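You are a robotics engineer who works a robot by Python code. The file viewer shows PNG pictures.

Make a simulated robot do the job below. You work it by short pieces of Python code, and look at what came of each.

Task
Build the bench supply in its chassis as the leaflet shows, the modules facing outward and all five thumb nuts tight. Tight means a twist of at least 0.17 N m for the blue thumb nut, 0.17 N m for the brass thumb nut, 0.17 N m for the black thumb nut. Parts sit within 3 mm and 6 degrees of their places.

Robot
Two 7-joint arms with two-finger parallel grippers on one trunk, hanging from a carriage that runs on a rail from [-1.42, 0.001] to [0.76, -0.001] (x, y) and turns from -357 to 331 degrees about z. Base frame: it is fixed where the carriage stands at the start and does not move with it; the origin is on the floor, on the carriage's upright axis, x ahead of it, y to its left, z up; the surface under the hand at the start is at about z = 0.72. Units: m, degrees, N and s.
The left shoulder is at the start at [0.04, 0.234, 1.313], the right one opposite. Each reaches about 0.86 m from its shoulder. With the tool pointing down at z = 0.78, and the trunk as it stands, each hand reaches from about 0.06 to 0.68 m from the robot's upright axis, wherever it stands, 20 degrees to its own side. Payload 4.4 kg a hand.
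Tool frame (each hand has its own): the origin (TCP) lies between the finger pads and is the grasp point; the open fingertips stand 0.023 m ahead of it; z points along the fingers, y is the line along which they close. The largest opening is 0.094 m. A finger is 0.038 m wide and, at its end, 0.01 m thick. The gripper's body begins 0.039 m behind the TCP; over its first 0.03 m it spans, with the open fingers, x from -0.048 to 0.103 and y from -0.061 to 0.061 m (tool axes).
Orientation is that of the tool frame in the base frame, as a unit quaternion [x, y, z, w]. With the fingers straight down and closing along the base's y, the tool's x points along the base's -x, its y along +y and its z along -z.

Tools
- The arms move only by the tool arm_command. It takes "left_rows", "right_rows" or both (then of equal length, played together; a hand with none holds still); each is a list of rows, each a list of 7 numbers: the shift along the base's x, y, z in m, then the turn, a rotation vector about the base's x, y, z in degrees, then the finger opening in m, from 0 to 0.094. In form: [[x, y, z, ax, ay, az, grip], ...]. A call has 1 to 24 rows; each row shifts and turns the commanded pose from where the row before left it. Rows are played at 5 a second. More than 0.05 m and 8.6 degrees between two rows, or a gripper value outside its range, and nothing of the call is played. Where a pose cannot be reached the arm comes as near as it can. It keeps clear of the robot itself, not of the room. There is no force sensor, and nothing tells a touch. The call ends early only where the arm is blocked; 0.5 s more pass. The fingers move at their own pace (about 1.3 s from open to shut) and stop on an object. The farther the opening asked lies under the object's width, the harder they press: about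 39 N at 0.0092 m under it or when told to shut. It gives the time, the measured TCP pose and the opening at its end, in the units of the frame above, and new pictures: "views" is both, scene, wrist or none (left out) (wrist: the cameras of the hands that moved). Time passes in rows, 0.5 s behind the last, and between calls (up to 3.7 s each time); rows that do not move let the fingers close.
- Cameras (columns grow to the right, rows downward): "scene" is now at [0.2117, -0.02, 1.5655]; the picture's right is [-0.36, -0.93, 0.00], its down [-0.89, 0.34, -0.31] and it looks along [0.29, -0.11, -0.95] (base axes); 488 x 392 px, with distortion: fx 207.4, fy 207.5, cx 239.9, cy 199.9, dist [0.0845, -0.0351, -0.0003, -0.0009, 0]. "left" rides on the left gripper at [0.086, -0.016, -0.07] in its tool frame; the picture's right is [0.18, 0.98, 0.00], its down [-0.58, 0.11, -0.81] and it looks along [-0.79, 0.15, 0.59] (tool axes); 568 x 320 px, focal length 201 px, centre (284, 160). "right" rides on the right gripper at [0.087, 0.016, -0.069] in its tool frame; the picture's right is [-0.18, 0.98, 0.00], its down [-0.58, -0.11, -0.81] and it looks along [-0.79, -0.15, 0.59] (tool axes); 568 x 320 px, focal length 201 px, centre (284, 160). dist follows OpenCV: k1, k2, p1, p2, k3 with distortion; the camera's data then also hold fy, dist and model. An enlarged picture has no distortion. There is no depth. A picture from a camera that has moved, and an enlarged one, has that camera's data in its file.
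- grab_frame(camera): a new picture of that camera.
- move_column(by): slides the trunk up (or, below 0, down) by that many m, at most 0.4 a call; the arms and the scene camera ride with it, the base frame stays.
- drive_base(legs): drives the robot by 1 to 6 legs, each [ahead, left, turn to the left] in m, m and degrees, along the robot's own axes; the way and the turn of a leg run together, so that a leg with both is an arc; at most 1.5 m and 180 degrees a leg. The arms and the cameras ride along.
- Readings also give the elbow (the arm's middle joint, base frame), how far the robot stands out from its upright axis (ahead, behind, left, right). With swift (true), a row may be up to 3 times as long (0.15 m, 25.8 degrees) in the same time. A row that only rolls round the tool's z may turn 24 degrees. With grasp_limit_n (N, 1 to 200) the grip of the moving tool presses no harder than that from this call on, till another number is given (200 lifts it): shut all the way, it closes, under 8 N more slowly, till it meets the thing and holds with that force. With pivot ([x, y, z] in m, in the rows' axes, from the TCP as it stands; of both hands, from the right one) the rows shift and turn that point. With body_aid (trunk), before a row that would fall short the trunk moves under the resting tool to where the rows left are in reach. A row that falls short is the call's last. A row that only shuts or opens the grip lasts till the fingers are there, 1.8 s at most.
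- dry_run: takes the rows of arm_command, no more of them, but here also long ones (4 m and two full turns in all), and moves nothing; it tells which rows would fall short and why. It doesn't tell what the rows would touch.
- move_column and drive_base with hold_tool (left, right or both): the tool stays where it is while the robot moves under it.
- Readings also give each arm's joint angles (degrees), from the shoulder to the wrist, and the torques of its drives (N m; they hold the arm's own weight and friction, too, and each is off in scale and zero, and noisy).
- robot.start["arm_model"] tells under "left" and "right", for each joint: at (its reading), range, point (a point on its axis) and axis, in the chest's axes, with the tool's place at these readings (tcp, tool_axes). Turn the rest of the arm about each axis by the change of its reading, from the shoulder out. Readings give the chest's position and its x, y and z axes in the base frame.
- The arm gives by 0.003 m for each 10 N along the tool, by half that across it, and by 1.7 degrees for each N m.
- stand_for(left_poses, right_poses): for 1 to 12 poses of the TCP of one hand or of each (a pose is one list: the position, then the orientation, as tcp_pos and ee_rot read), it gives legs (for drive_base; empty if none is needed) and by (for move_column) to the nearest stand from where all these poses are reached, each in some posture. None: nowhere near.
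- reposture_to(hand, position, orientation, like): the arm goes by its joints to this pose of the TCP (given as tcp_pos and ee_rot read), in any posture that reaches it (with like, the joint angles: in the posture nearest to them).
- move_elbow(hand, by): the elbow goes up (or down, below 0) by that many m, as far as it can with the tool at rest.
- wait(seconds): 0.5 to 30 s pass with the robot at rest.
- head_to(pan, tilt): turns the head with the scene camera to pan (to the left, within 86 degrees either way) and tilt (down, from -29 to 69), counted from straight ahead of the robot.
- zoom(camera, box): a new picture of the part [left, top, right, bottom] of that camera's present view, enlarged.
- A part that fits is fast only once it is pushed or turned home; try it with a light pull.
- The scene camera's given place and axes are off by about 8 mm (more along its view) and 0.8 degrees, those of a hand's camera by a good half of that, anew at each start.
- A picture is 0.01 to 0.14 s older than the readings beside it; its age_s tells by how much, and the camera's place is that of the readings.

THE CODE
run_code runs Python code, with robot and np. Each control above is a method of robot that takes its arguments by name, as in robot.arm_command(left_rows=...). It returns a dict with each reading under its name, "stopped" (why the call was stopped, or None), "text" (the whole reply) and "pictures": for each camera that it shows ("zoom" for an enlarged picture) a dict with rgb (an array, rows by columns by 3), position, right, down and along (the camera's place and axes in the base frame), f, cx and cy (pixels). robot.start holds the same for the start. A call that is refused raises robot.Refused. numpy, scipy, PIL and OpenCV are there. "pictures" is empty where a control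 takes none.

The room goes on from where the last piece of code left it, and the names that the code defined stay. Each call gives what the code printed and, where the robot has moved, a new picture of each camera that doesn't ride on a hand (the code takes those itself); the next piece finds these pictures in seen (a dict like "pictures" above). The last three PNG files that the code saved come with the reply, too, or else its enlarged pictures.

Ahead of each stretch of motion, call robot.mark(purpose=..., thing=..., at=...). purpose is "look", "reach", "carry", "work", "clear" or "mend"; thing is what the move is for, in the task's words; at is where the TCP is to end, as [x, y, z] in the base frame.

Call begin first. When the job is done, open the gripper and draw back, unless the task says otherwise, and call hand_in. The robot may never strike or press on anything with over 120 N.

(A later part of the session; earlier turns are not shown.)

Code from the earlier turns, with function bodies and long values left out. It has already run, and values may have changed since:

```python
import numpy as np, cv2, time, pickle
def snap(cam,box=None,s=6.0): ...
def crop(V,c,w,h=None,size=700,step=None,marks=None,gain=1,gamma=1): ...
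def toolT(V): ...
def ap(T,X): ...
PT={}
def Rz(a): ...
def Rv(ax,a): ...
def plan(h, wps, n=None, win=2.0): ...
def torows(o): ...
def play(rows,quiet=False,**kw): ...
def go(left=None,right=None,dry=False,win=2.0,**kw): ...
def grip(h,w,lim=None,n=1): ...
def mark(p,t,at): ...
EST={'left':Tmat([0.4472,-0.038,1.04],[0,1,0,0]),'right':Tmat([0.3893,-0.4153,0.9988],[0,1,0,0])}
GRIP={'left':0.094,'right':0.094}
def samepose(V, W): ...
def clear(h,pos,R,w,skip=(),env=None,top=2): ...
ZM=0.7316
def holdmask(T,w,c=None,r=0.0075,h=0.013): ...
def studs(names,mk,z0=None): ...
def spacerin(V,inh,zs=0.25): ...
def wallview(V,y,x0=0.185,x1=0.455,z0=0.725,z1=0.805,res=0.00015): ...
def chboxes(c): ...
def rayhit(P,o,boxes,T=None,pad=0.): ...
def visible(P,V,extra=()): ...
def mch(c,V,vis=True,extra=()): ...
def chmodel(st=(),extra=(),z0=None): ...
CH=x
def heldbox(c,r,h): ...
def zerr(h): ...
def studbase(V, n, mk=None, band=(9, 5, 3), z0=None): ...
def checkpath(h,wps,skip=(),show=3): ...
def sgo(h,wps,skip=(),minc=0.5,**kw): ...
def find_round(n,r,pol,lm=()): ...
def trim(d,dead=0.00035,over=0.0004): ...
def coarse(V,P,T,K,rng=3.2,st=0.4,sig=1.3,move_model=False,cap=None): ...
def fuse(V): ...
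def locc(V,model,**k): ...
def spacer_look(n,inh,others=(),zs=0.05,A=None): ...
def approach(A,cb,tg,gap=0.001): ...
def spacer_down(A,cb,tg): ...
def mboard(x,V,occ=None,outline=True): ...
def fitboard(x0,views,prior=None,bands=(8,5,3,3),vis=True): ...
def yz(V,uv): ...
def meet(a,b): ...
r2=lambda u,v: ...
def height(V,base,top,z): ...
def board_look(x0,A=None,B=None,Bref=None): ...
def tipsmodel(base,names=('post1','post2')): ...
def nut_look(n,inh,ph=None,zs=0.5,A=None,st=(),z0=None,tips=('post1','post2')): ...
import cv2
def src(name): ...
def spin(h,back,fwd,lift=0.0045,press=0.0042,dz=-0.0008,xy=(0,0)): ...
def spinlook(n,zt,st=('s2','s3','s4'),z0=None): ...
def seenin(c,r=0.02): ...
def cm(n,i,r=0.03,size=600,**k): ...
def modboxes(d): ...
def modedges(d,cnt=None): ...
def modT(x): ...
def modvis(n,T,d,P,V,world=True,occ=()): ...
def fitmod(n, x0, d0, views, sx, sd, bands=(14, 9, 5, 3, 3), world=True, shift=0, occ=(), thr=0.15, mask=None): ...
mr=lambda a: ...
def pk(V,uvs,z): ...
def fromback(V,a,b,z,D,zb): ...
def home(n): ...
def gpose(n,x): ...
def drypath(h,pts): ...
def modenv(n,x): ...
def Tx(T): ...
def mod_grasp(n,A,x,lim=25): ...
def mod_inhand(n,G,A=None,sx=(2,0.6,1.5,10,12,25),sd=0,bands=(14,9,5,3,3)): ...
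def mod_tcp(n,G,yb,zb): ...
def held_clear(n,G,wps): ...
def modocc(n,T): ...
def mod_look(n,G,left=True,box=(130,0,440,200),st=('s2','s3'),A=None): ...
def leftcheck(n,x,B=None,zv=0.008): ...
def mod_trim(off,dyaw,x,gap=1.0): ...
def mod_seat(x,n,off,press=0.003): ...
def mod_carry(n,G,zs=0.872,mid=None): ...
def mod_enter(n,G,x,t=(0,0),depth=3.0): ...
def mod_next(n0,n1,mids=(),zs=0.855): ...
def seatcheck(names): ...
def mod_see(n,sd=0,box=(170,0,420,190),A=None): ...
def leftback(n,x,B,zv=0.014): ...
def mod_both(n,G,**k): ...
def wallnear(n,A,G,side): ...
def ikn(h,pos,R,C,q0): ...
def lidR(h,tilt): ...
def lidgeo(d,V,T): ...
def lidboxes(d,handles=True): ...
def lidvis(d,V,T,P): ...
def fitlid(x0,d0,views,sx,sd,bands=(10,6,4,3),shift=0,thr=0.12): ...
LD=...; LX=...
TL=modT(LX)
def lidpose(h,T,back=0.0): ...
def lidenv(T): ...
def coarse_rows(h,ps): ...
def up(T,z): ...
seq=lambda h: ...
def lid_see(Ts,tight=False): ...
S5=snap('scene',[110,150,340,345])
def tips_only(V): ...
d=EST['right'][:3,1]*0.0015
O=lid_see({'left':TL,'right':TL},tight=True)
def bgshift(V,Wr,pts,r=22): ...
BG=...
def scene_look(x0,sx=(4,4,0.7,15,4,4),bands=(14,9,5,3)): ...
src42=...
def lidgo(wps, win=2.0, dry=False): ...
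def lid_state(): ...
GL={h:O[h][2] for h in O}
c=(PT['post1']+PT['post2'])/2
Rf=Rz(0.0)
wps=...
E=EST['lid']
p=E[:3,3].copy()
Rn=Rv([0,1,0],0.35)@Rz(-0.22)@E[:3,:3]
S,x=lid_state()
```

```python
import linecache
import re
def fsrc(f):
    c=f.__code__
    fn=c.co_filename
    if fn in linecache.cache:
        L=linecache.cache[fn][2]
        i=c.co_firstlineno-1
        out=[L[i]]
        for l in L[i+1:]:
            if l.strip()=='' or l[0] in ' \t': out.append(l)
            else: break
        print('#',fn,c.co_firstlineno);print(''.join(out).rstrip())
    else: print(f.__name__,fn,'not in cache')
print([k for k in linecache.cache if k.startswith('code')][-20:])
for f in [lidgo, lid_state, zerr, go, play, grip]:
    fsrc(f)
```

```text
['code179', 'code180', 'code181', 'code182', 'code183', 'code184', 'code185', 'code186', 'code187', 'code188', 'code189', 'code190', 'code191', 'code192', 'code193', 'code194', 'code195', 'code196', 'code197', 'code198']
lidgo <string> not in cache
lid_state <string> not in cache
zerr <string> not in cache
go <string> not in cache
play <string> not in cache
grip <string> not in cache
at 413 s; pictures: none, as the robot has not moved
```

```python
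def fsrc(name):
    keys=sorted([k for k in linecache.cache if k.startswith('code')],key=lambda k:int(k[4:]))
    for k in keys[::-1]:
        L=linecache.cache[k][2]
        for i,l in enumerate(L):
            if l.startswith('def '+name+'('):
                out=[l]
                for m in L[i+1:]:
                    if m.strip()=='' or m[0] in ' \t': out.append(m)
                    else: break
                print('#',k);print(''.join(out).rstrip());return
    print(name,'not found')
for f in ['lidgo','lid_state','lid_see','zerr','go','play','grip']:
    fsrc(f)
```

```text
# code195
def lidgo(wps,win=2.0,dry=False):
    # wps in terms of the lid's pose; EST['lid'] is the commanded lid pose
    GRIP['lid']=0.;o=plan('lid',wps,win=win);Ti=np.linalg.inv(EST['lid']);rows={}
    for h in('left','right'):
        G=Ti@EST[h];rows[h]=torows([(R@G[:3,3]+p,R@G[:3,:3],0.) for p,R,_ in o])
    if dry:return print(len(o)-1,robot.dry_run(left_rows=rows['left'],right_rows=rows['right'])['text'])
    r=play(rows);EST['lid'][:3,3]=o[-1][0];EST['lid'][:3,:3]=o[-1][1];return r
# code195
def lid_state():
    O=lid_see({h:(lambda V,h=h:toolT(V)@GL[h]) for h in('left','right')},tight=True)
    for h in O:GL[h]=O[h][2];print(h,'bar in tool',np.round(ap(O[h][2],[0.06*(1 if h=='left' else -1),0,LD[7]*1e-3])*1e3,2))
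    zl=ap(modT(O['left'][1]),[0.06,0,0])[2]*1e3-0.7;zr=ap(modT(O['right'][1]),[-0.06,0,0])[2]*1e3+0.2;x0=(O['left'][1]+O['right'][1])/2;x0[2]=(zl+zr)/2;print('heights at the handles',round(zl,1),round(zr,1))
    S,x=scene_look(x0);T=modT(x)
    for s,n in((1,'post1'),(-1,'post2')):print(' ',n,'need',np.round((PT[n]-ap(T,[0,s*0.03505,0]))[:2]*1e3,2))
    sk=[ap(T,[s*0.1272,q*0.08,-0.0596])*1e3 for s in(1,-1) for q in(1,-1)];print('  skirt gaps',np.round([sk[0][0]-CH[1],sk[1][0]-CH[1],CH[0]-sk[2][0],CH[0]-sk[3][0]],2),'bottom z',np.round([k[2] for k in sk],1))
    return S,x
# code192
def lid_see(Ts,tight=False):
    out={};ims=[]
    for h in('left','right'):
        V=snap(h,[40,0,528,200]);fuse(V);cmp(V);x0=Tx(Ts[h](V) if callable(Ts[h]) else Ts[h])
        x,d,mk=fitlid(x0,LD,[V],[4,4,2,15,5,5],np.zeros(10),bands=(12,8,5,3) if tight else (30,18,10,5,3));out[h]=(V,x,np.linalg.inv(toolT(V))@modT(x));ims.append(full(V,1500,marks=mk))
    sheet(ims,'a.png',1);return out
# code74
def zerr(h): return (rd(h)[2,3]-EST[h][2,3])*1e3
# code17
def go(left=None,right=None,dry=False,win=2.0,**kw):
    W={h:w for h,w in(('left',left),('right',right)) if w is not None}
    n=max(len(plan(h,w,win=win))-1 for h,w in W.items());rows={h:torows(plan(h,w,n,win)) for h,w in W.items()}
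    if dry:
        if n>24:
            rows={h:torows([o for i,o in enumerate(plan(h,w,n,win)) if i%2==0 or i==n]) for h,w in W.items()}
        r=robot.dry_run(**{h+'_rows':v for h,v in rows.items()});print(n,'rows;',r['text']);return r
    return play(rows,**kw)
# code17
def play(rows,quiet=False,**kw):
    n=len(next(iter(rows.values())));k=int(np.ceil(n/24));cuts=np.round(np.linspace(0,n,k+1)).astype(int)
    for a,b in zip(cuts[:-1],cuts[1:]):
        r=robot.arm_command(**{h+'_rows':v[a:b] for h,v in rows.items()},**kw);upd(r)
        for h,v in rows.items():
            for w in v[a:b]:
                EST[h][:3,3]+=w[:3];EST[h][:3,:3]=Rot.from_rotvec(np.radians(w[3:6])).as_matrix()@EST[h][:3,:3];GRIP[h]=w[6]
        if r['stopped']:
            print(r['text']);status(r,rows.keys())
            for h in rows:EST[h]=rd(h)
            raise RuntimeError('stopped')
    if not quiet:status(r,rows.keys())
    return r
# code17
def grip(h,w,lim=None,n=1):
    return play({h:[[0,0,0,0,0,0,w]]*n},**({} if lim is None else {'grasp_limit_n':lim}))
at 413 s; pictures: none, as the robot has not moved
```

```python
for f in ['plan','status','upd','rd','scene_look','sgo','checkpath','clear']:
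    fsrc(f)
S,x=lid_state()
print(x, EST['lid'][:3,3], zerr('left'), zerr('right'))
```

```text
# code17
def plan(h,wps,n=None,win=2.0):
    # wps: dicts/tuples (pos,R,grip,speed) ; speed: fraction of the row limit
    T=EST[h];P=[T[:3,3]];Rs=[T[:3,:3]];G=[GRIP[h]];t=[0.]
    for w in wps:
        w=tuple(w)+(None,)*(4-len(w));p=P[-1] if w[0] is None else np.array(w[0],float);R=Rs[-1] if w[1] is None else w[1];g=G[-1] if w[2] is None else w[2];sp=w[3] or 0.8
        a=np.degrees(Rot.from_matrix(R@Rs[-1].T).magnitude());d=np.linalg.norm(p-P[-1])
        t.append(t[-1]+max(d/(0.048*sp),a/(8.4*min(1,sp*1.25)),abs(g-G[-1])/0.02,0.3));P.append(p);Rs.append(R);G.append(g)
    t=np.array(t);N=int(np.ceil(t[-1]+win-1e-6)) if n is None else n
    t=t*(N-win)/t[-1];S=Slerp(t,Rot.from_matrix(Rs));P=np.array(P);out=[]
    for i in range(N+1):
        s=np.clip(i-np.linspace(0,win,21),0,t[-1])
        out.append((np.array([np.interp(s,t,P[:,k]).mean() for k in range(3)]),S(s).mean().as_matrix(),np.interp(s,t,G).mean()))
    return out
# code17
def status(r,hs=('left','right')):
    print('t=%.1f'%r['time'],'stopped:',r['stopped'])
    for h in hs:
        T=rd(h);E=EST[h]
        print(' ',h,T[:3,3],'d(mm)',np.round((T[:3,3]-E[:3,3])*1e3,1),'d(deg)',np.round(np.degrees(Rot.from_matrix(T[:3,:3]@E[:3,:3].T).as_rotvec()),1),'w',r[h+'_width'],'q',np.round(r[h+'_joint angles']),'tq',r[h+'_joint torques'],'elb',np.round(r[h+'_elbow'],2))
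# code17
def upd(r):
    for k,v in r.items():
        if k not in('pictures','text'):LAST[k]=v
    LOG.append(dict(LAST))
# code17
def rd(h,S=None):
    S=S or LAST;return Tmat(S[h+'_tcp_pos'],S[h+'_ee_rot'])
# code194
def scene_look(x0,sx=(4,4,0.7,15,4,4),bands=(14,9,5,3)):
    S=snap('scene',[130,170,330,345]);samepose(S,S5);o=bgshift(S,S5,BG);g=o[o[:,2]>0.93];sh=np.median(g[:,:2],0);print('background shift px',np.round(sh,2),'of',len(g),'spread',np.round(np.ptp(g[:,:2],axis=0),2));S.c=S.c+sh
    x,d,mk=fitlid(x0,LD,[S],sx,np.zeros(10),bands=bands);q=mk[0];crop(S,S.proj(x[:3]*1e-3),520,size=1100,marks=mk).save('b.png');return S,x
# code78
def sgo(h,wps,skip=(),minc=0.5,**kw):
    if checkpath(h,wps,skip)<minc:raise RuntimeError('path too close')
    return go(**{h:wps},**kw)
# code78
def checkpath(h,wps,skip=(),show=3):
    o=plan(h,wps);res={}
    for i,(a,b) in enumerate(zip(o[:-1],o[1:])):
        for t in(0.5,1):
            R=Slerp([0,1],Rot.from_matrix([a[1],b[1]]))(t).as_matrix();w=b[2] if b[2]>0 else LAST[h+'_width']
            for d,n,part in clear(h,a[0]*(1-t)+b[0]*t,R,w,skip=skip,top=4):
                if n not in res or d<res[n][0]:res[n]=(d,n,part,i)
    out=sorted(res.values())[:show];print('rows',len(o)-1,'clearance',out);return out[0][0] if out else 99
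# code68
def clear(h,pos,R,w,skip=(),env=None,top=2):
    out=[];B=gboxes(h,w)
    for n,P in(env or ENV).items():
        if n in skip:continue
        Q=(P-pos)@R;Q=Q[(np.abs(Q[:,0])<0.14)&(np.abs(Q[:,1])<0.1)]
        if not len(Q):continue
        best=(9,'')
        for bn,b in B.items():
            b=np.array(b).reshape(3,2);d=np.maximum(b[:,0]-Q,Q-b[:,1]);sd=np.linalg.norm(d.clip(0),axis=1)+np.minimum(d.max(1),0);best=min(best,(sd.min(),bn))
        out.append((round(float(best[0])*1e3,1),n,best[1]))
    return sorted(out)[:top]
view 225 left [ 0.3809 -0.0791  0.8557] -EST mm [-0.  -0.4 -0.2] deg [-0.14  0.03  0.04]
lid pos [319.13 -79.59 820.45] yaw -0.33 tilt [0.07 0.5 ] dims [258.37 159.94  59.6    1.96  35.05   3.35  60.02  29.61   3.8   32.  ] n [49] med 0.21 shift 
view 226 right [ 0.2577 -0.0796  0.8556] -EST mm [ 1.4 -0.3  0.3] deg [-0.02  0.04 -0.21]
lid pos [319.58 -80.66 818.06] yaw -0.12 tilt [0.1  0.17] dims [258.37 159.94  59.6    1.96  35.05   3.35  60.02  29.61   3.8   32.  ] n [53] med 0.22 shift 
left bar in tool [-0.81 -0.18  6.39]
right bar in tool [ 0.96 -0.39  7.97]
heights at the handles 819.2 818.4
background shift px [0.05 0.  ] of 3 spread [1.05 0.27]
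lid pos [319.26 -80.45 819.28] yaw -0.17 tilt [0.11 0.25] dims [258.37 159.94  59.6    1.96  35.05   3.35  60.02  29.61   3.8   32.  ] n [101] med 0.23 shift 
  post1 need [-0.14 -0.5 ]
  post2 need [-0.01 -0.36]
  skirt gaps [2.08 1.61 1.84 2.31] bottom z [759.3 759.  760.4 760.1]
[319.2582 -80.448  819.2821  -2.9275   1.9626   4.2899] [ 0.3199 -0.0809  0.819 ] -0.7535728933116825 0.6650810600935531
at 413 s; pictures: a.png, b.png
```

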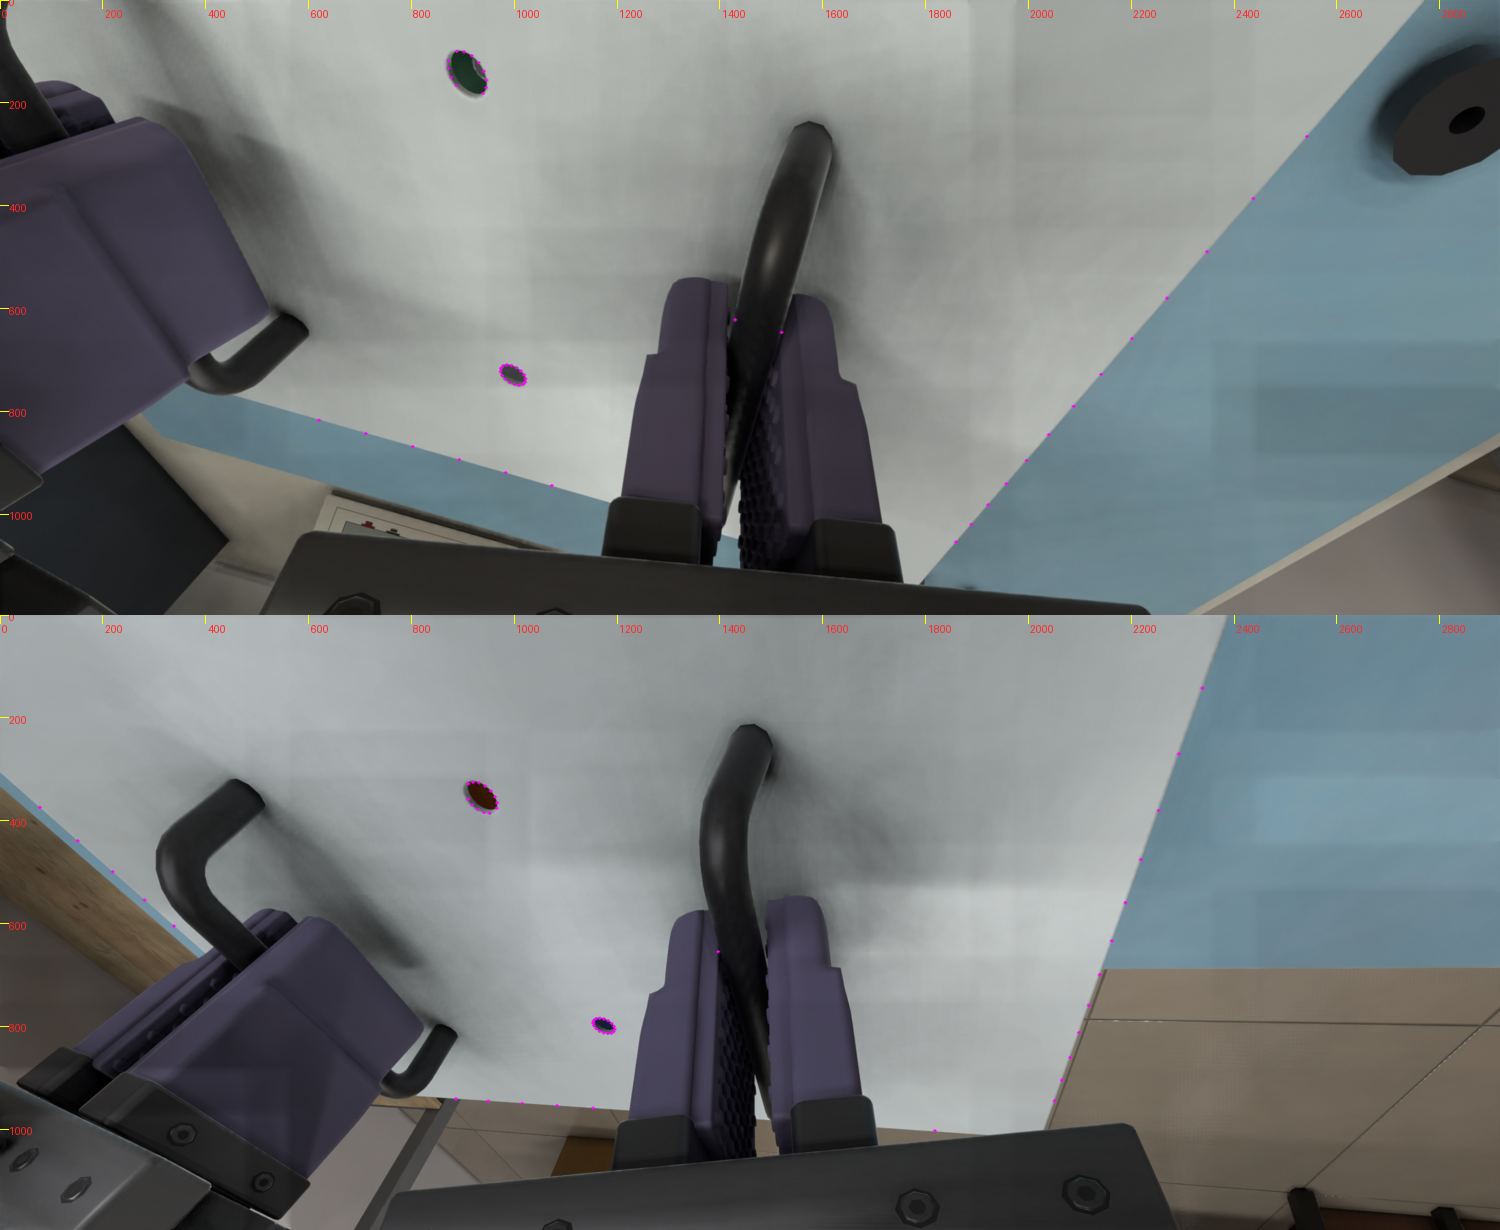

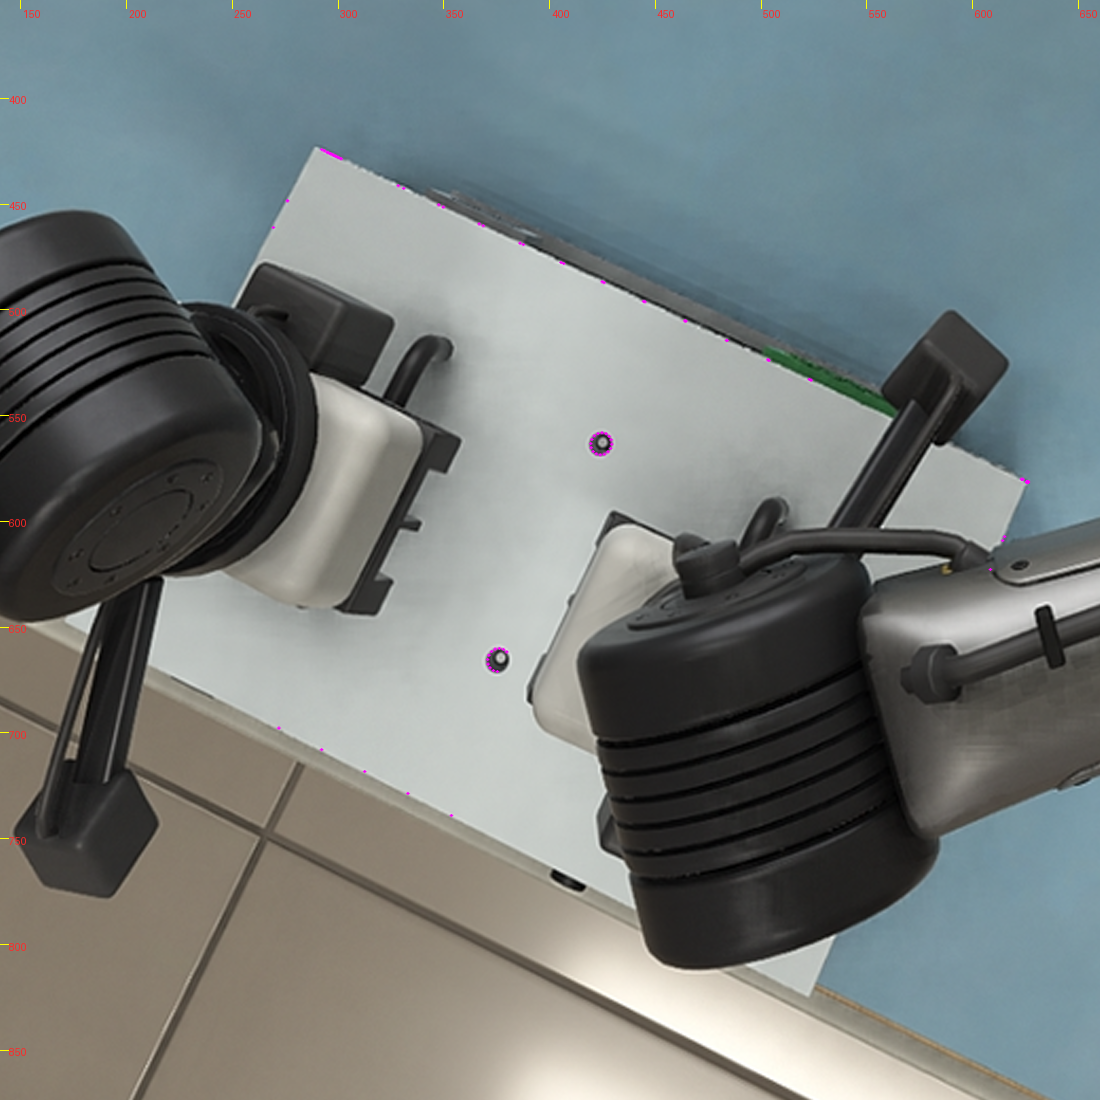

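```python
p=EST['lid'][:3,3].copy()
mark('carry','lid',[0.319,-0.081,0.847])
lidgo([(p+[0,-0.0004,-0.002],None,None,0.05),(p+[0,-0.0004,-0.009],None,None,0.05)],win=1.0)
print(zerr('left'),zerr('right'))
S,x=lid_state()
```

```text
t=414.1 stopped: None
  left [ 0.3814 -0.0791  0.8461] d(mm) [ 0.4  0.1 -0.9] d(deg) [-0.3 -0.1 -0. ] w 0.0074 q [ 37.  42. -95. 102.  51. -58.  23.] tq [11.16, 4.84, 5.28, 4.02, -0.1, -0.27, -0.53] elb [0.54 0.17 1.17]
  right [ 0.2575 -0.0778  0.8483] d(mm) [1.2 1.9 2.1] d(deg) [-0.   0.  -0.3] w 0.0073 q [ 15.   8. -86.  95.   8. -79. -49.] tq [4.75, -5.72, 0.75, 8.66, 0.08, -0.33, -0.17] elb [-0.03 -0.28  1.05]
-0.8535728933117825 2.06508106009351
view 228 left [ 0.3812 -0.0792  0.8466] -EST mm [ 0.2 -0.  -0.3] deg [-0.14 -0.02  0.05]
lid pos [319.33 -79.42 811.48] yaw -0.29 tilt [0.15 0.54] dims [258.37 159.94  59.6    1.96  35.05   3.35  60.02  29.61   3.8   32.  ] n [47] med 0.18 shift 
view 229 right [ 0.2574 -0.079   0.8472] -EST mm [1.1 0.7 1. ] deg [-0.02  0.   -0.24]
lid pos [319.35 -79.75 809.72] yaw -0.17 tilt [0.03 0.17] dims [258.37 159.94  59.6    1.96  35.05   3.35  60.02  29.61   3.8   32.  ] n [52] med 0.25 shift 
left bar in tool [-0.58 -0.21  6.28]
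right bar in tool [ 0.59 -0.41  7.96]
heights at the handles 810.2 810.1
background shift px [-0.03 -0.22] of 3 spread [1.28 0.34]
lid pos [319.41 -80.7  810.44] yaw -0.13 tilt [0.   0.33] dims [258.37 159.94  59.6    1.96  35.05   3.35  60.02  29.61   3.8   32.  ] n [115] med 0.15 shift 
  post1 need [-0.27 -0.25]
  post2 need [-0.19 -0.11]
  skirt gaps [2.09 1.74 1.82 2.18] bottom z [750.1 750.1 751.6 751.6]
at 414 s; pictures: scene, a.png, b.png
```

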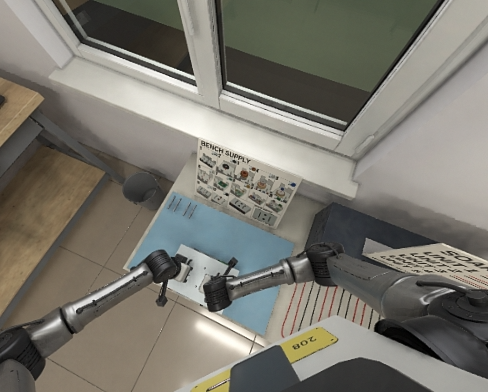

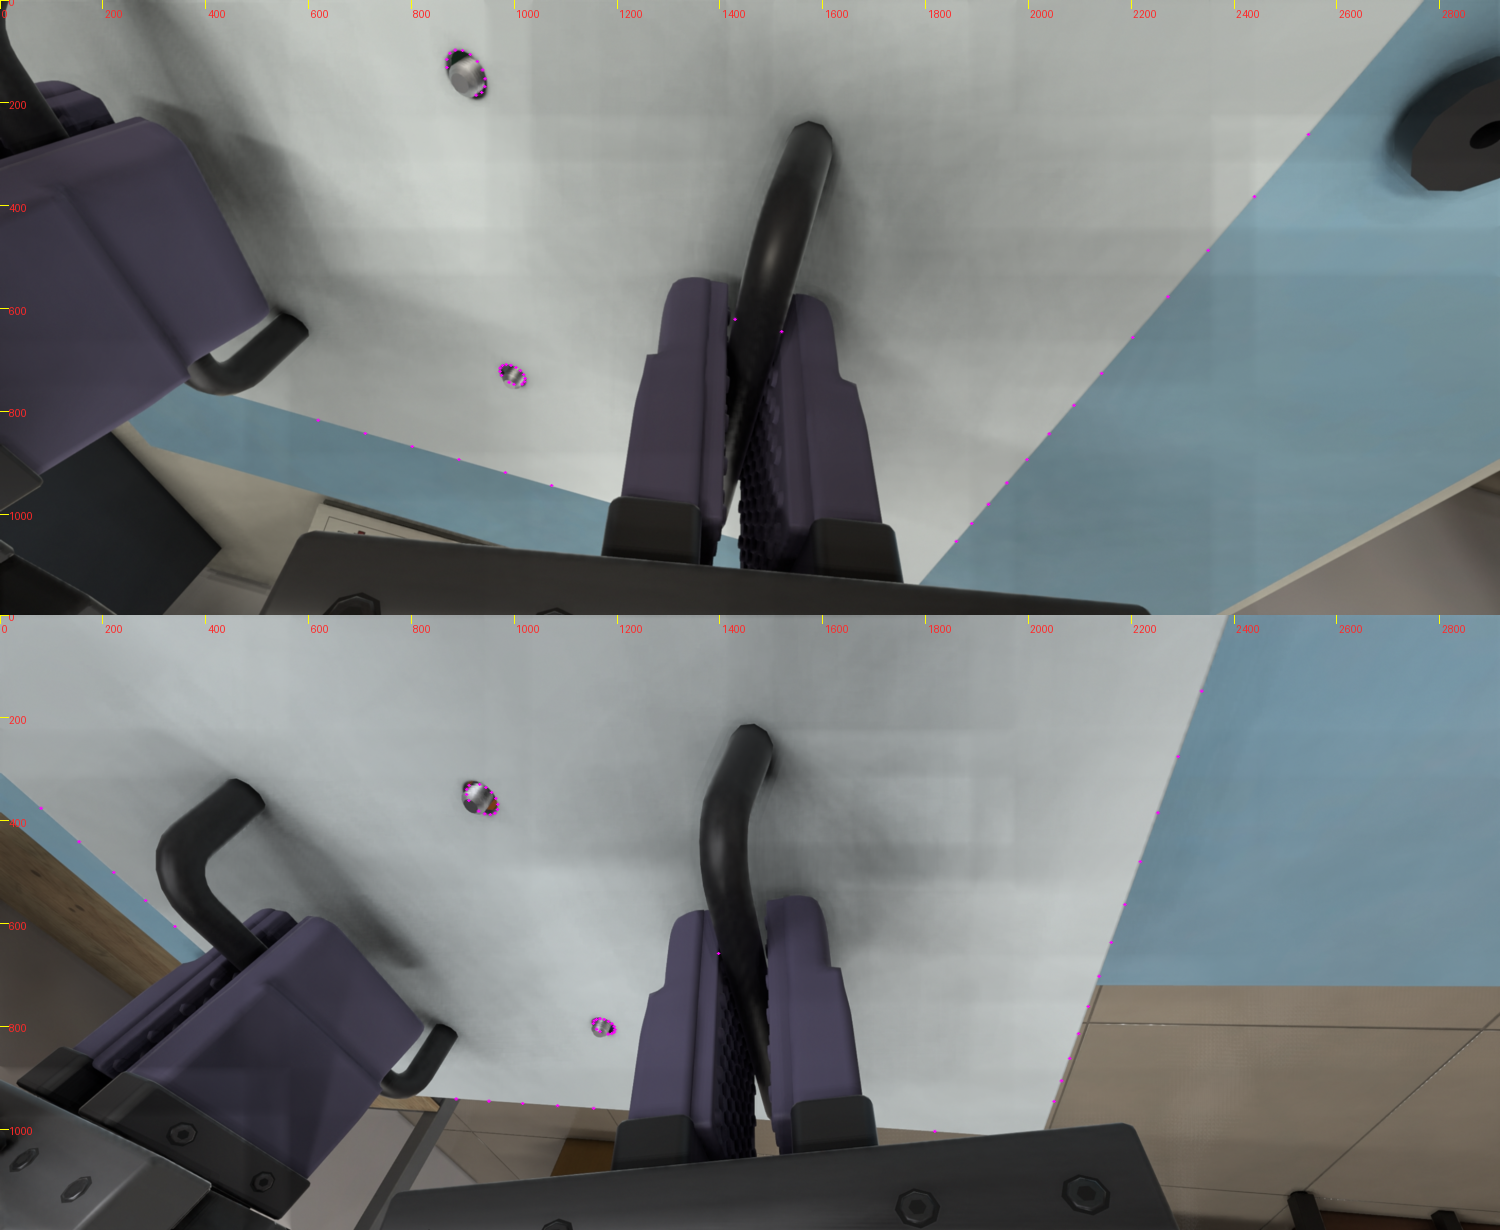

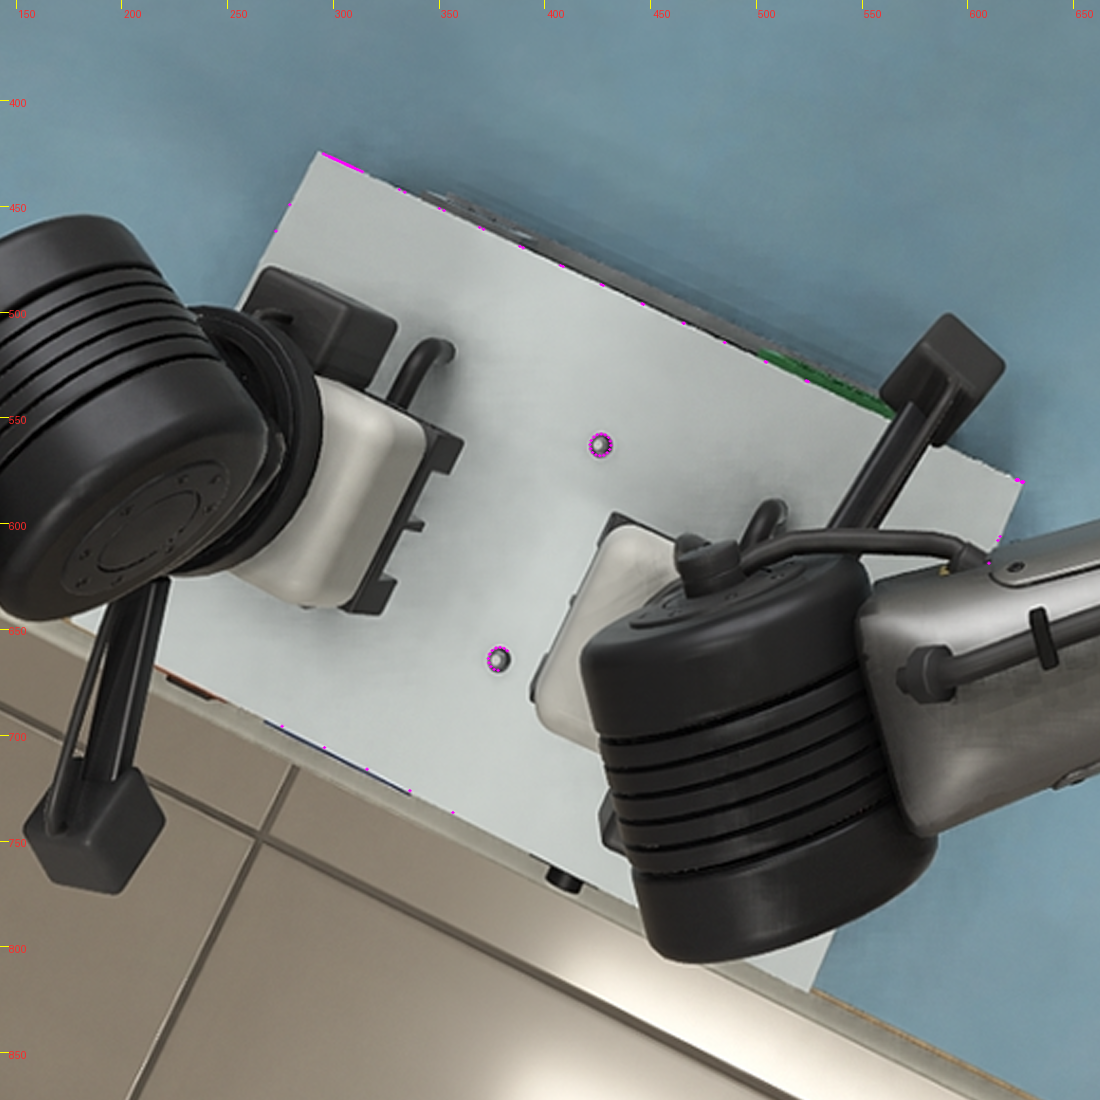

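```python
p=EST['lid'][:3,3].copy()
mark('carry','lid',[0.319,-0.081,0.836])
lidgo([(p+[0,0,-0.0117],None,None,0.06)],win=1.0)
print(zerr('left'),zerr('right'))
S,x=lid_state()
```

```text
t=415.8 stopped: None
  left [ 0.3819 -0.0791  0.8359] d(mm) [0.9 0.1 0.6] d(deg) [-0.2 -0.1  0.3] w 0.0074 q [ 36.  42. -95. 100.  51. -57.  23.] tq [10.33, 3.91, 3.94, 4.38, 0.1, -0.53, -0.54] elb [0.53 0.17 1.17]
  right [ 0.2574 -0.0791  0.837 ] d(mm) [1.1 0.6 2.5] d(deg) [-0.  -0.1 -0.2] w 0.0073 q [ 15.   8. -86.  93.   8. -77. -49.] tq [5.14, -4.37, 1.19, 7.97, -0.06, -0.47, -0.04] elb [-0.03 -0.28  1.05]
0.6464271066883853 2.465081060093577
view 231 left [ 0.3811 -0.0793  0.8358] -EST mm [ 0.1 -0.1  0.5] deg [-0.14 -0.1   0.12]
lid pos [319.34 -79.54 800.42] yaw -0.29 tilt [0.03 0.35] dims [258.37 159.94  59.6    1.96  35.05   3.35  60.02  29.61   3.8   32.  ] n [44] med 0.29 shift 
view 232 right [ 0.2573 -0.0793  0.8358] -EST mm [1.  0.4 1.3] deg [ 0.02 -0.1  -0.09]
lid pos [319.26 -79.92 798.48] yaw -0.01 tilt [ 0.05 -0.02] dims [258.37 159.94  59.6    1.96  35.05   3.35  60.02  29.61   3.8   32.  ] n [49] med 0.25 shift 
left bar in tool [-0.55 -0.24  6.28]
right bar in tool [ 0.59 -0.37  7.97]
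heights at the handles 799.4 798.7
background shift px [ 0.52 -0.05] of 3 spread [0.85 1.12]
lid pos [319.57 -80.86 799.51] yaw 0.09 tilt [-0.04  0.17] dims [258.37 159.94  59.6    1.96  35.05   3.35  60.02  29.61   3.8   32.  ] n [82] med 0.29 shift 
  post1 need [-0.3  -0.09]
  post2 need [-0.48  0.05]
  skirt gaps [2.11 2.37 1.81 1.55] bottom z [739.5 739.6 740.2 740.3]
at 416 s; pictures: scene, a.png, b.png
```

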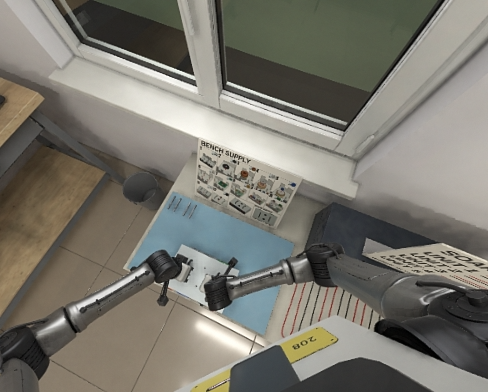

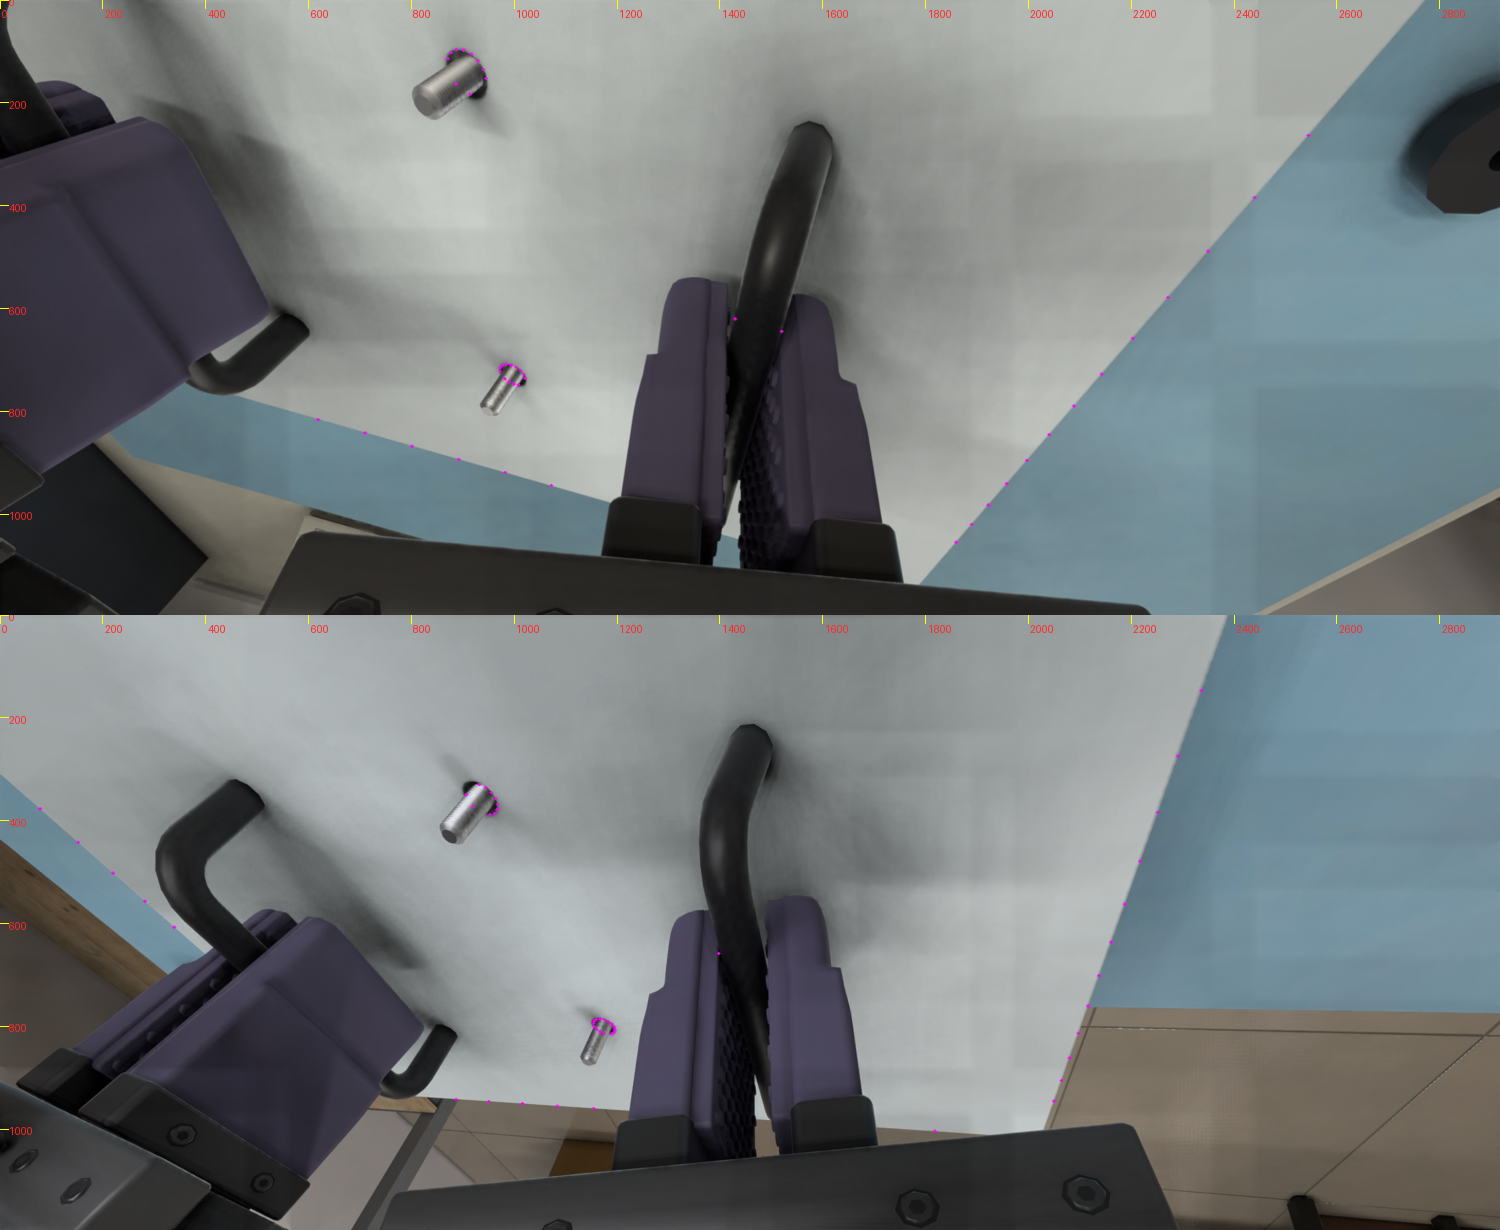

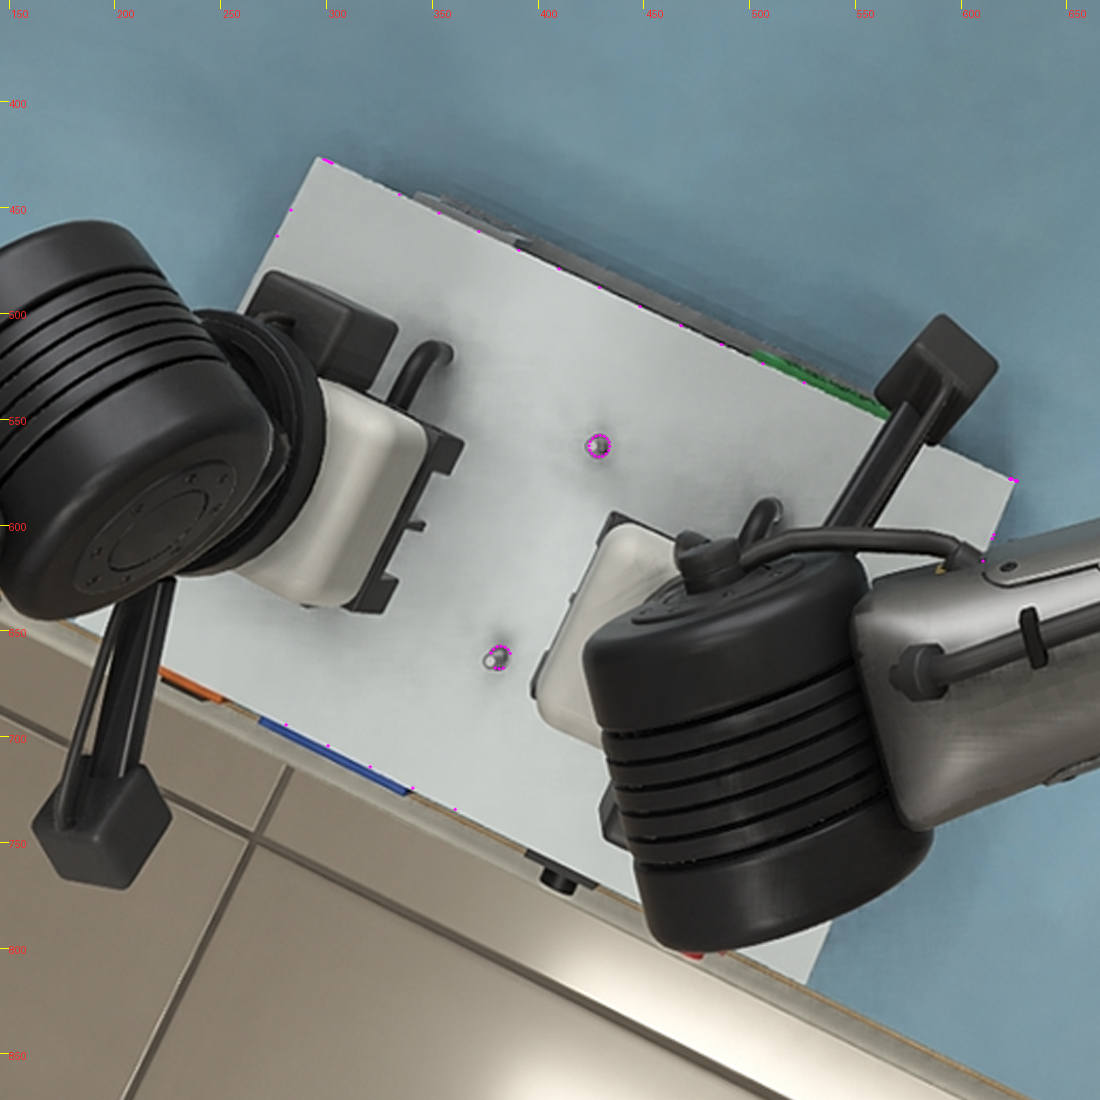

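```python
for f in ['nutin','stroke','nudge','spin','trim','approach','nut_look','find_round','drypath','rollrows']:
    fsrc(f)
```

```text
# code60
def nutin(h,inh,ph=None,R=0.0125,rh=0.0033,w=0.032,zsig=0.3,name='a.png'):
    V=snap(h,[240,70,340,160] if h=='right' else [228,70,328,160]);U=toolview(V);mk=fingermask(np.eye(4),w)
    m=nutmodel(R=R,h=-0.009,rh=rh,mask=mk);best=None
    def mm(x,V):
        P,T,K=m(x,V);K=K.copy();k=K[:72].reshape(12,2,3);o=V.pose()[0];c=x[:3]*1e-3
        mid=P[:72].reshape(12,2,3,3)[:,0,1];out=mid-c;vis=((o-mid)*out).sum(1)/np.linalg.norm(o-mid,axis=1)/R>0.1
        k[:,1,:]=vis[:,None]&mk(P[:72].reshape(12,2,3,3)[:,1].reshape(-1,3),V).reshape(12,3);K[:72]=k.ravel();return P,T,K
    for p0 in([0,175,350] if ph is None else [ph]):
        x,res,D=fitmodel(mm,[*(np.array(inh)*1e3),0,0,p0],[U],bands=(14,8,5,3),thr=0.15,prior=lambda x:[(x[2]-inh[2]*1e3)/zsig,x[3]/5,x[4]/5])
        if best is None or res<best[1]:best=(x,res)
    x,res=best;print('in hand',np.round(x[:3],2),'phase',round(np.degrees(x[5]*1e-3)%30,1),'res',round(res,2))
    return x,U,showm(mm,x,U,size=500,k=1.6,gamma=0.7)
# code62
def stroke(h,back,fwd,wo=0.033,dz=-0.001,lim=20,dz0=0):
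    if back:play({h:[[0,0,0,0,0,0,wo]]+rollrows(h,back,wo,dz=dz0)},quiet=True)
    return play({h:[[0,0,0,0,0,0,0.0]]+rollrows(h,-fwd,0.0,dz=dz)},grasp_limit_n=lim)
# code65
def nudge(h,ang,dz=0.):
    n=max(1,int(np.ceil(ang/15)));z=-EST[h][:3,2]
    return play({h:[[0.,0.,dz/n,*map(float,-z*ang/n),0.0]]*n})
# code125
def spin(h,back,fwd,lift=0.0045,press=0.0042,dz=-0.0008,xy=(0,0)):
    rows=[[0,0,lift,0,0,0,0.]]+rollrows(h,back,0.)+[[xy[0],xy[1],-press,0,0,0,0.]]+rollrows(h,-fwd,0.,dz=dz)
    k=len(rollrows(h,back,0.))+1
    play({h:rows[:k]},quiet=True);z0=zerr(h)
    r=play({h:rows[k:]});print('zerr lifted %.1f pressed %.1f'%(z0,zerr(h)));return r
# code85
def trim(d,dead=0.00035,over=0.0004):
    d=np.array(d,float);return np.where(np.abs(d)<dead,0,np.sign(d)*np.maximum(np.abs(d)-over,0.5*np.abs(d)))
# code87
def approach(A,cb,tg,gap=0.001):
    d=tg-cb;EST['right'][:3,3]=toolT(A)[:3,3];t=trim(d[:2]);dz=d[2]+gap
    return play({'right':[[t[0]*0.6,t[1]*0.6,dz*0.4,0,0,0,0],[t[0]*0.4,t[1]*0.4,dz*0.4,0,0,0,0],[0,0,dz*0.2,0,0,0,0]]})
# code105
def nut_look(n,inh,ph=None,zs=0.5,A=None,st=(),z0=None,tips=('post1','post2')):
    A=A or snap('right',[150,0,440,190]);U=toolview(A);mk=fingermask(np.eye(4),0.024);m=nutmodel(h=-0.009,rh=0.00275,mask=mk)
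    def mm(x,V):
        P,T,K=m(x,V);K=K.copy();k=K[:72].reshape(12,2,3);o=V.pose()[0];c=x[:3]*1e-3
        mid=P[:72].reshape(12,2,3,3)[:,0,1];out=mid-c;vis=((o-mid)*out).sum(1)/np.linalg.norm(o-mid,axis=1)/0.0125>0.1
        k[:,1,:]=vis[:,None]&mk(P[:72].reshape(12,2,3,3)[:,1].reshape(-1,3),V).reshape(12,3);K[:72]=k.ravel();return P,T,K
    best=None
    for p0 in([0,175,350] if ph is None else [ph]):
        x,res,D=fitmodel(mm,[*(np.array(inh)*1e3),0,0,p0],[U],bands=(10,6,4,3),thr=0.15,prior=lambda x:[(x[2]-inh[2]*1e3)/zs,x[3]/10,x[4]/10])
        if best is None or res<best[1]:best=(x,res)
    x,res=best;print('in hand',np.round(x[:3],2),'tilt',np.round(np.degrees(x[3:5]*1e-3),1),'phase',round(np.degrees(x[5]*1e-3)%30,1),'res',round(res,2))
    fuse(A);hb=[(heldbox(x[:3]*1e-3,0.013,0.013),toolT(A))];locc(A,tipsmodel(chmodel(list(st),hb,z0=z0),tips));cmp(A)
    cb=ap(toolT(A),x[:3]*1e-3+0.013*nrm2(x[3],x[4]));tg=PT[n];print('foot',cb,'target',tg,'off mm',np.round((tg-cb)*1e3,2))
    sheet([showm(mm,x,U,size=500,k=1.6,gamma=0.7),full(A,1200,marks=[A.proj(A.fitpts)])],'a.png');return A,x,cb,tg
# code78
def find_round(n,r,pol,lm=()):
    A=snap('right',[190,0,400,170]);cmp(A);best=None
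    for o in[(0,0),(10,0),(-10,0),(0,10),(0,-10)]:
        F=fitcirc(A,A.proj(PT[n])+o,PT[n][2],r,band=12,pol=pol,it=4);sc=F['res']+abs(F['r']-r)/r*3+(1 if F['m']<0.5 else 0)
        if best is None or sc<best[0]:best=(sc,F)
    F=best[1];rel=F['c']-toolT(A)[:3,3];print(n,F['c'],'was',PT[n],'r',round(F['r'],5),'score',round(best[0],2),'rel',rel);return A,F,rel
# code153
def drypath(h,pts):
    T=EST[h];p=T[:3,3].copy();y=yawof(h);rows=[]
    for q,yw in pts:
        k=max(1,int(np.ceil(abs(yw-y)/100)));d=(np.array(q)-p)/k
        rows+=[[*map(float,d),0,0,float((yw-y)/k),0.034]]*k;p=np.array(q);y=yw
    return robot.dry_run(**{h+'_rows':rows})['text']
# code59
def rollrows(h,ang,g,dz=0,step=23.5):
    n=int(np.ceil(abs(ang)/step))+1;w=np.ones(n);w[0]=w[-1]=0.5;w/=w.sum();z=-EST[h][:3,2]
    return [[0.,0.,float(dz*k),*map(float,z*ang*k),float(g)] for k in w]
at 416 s; pictures: none, as the robot has not moved
```

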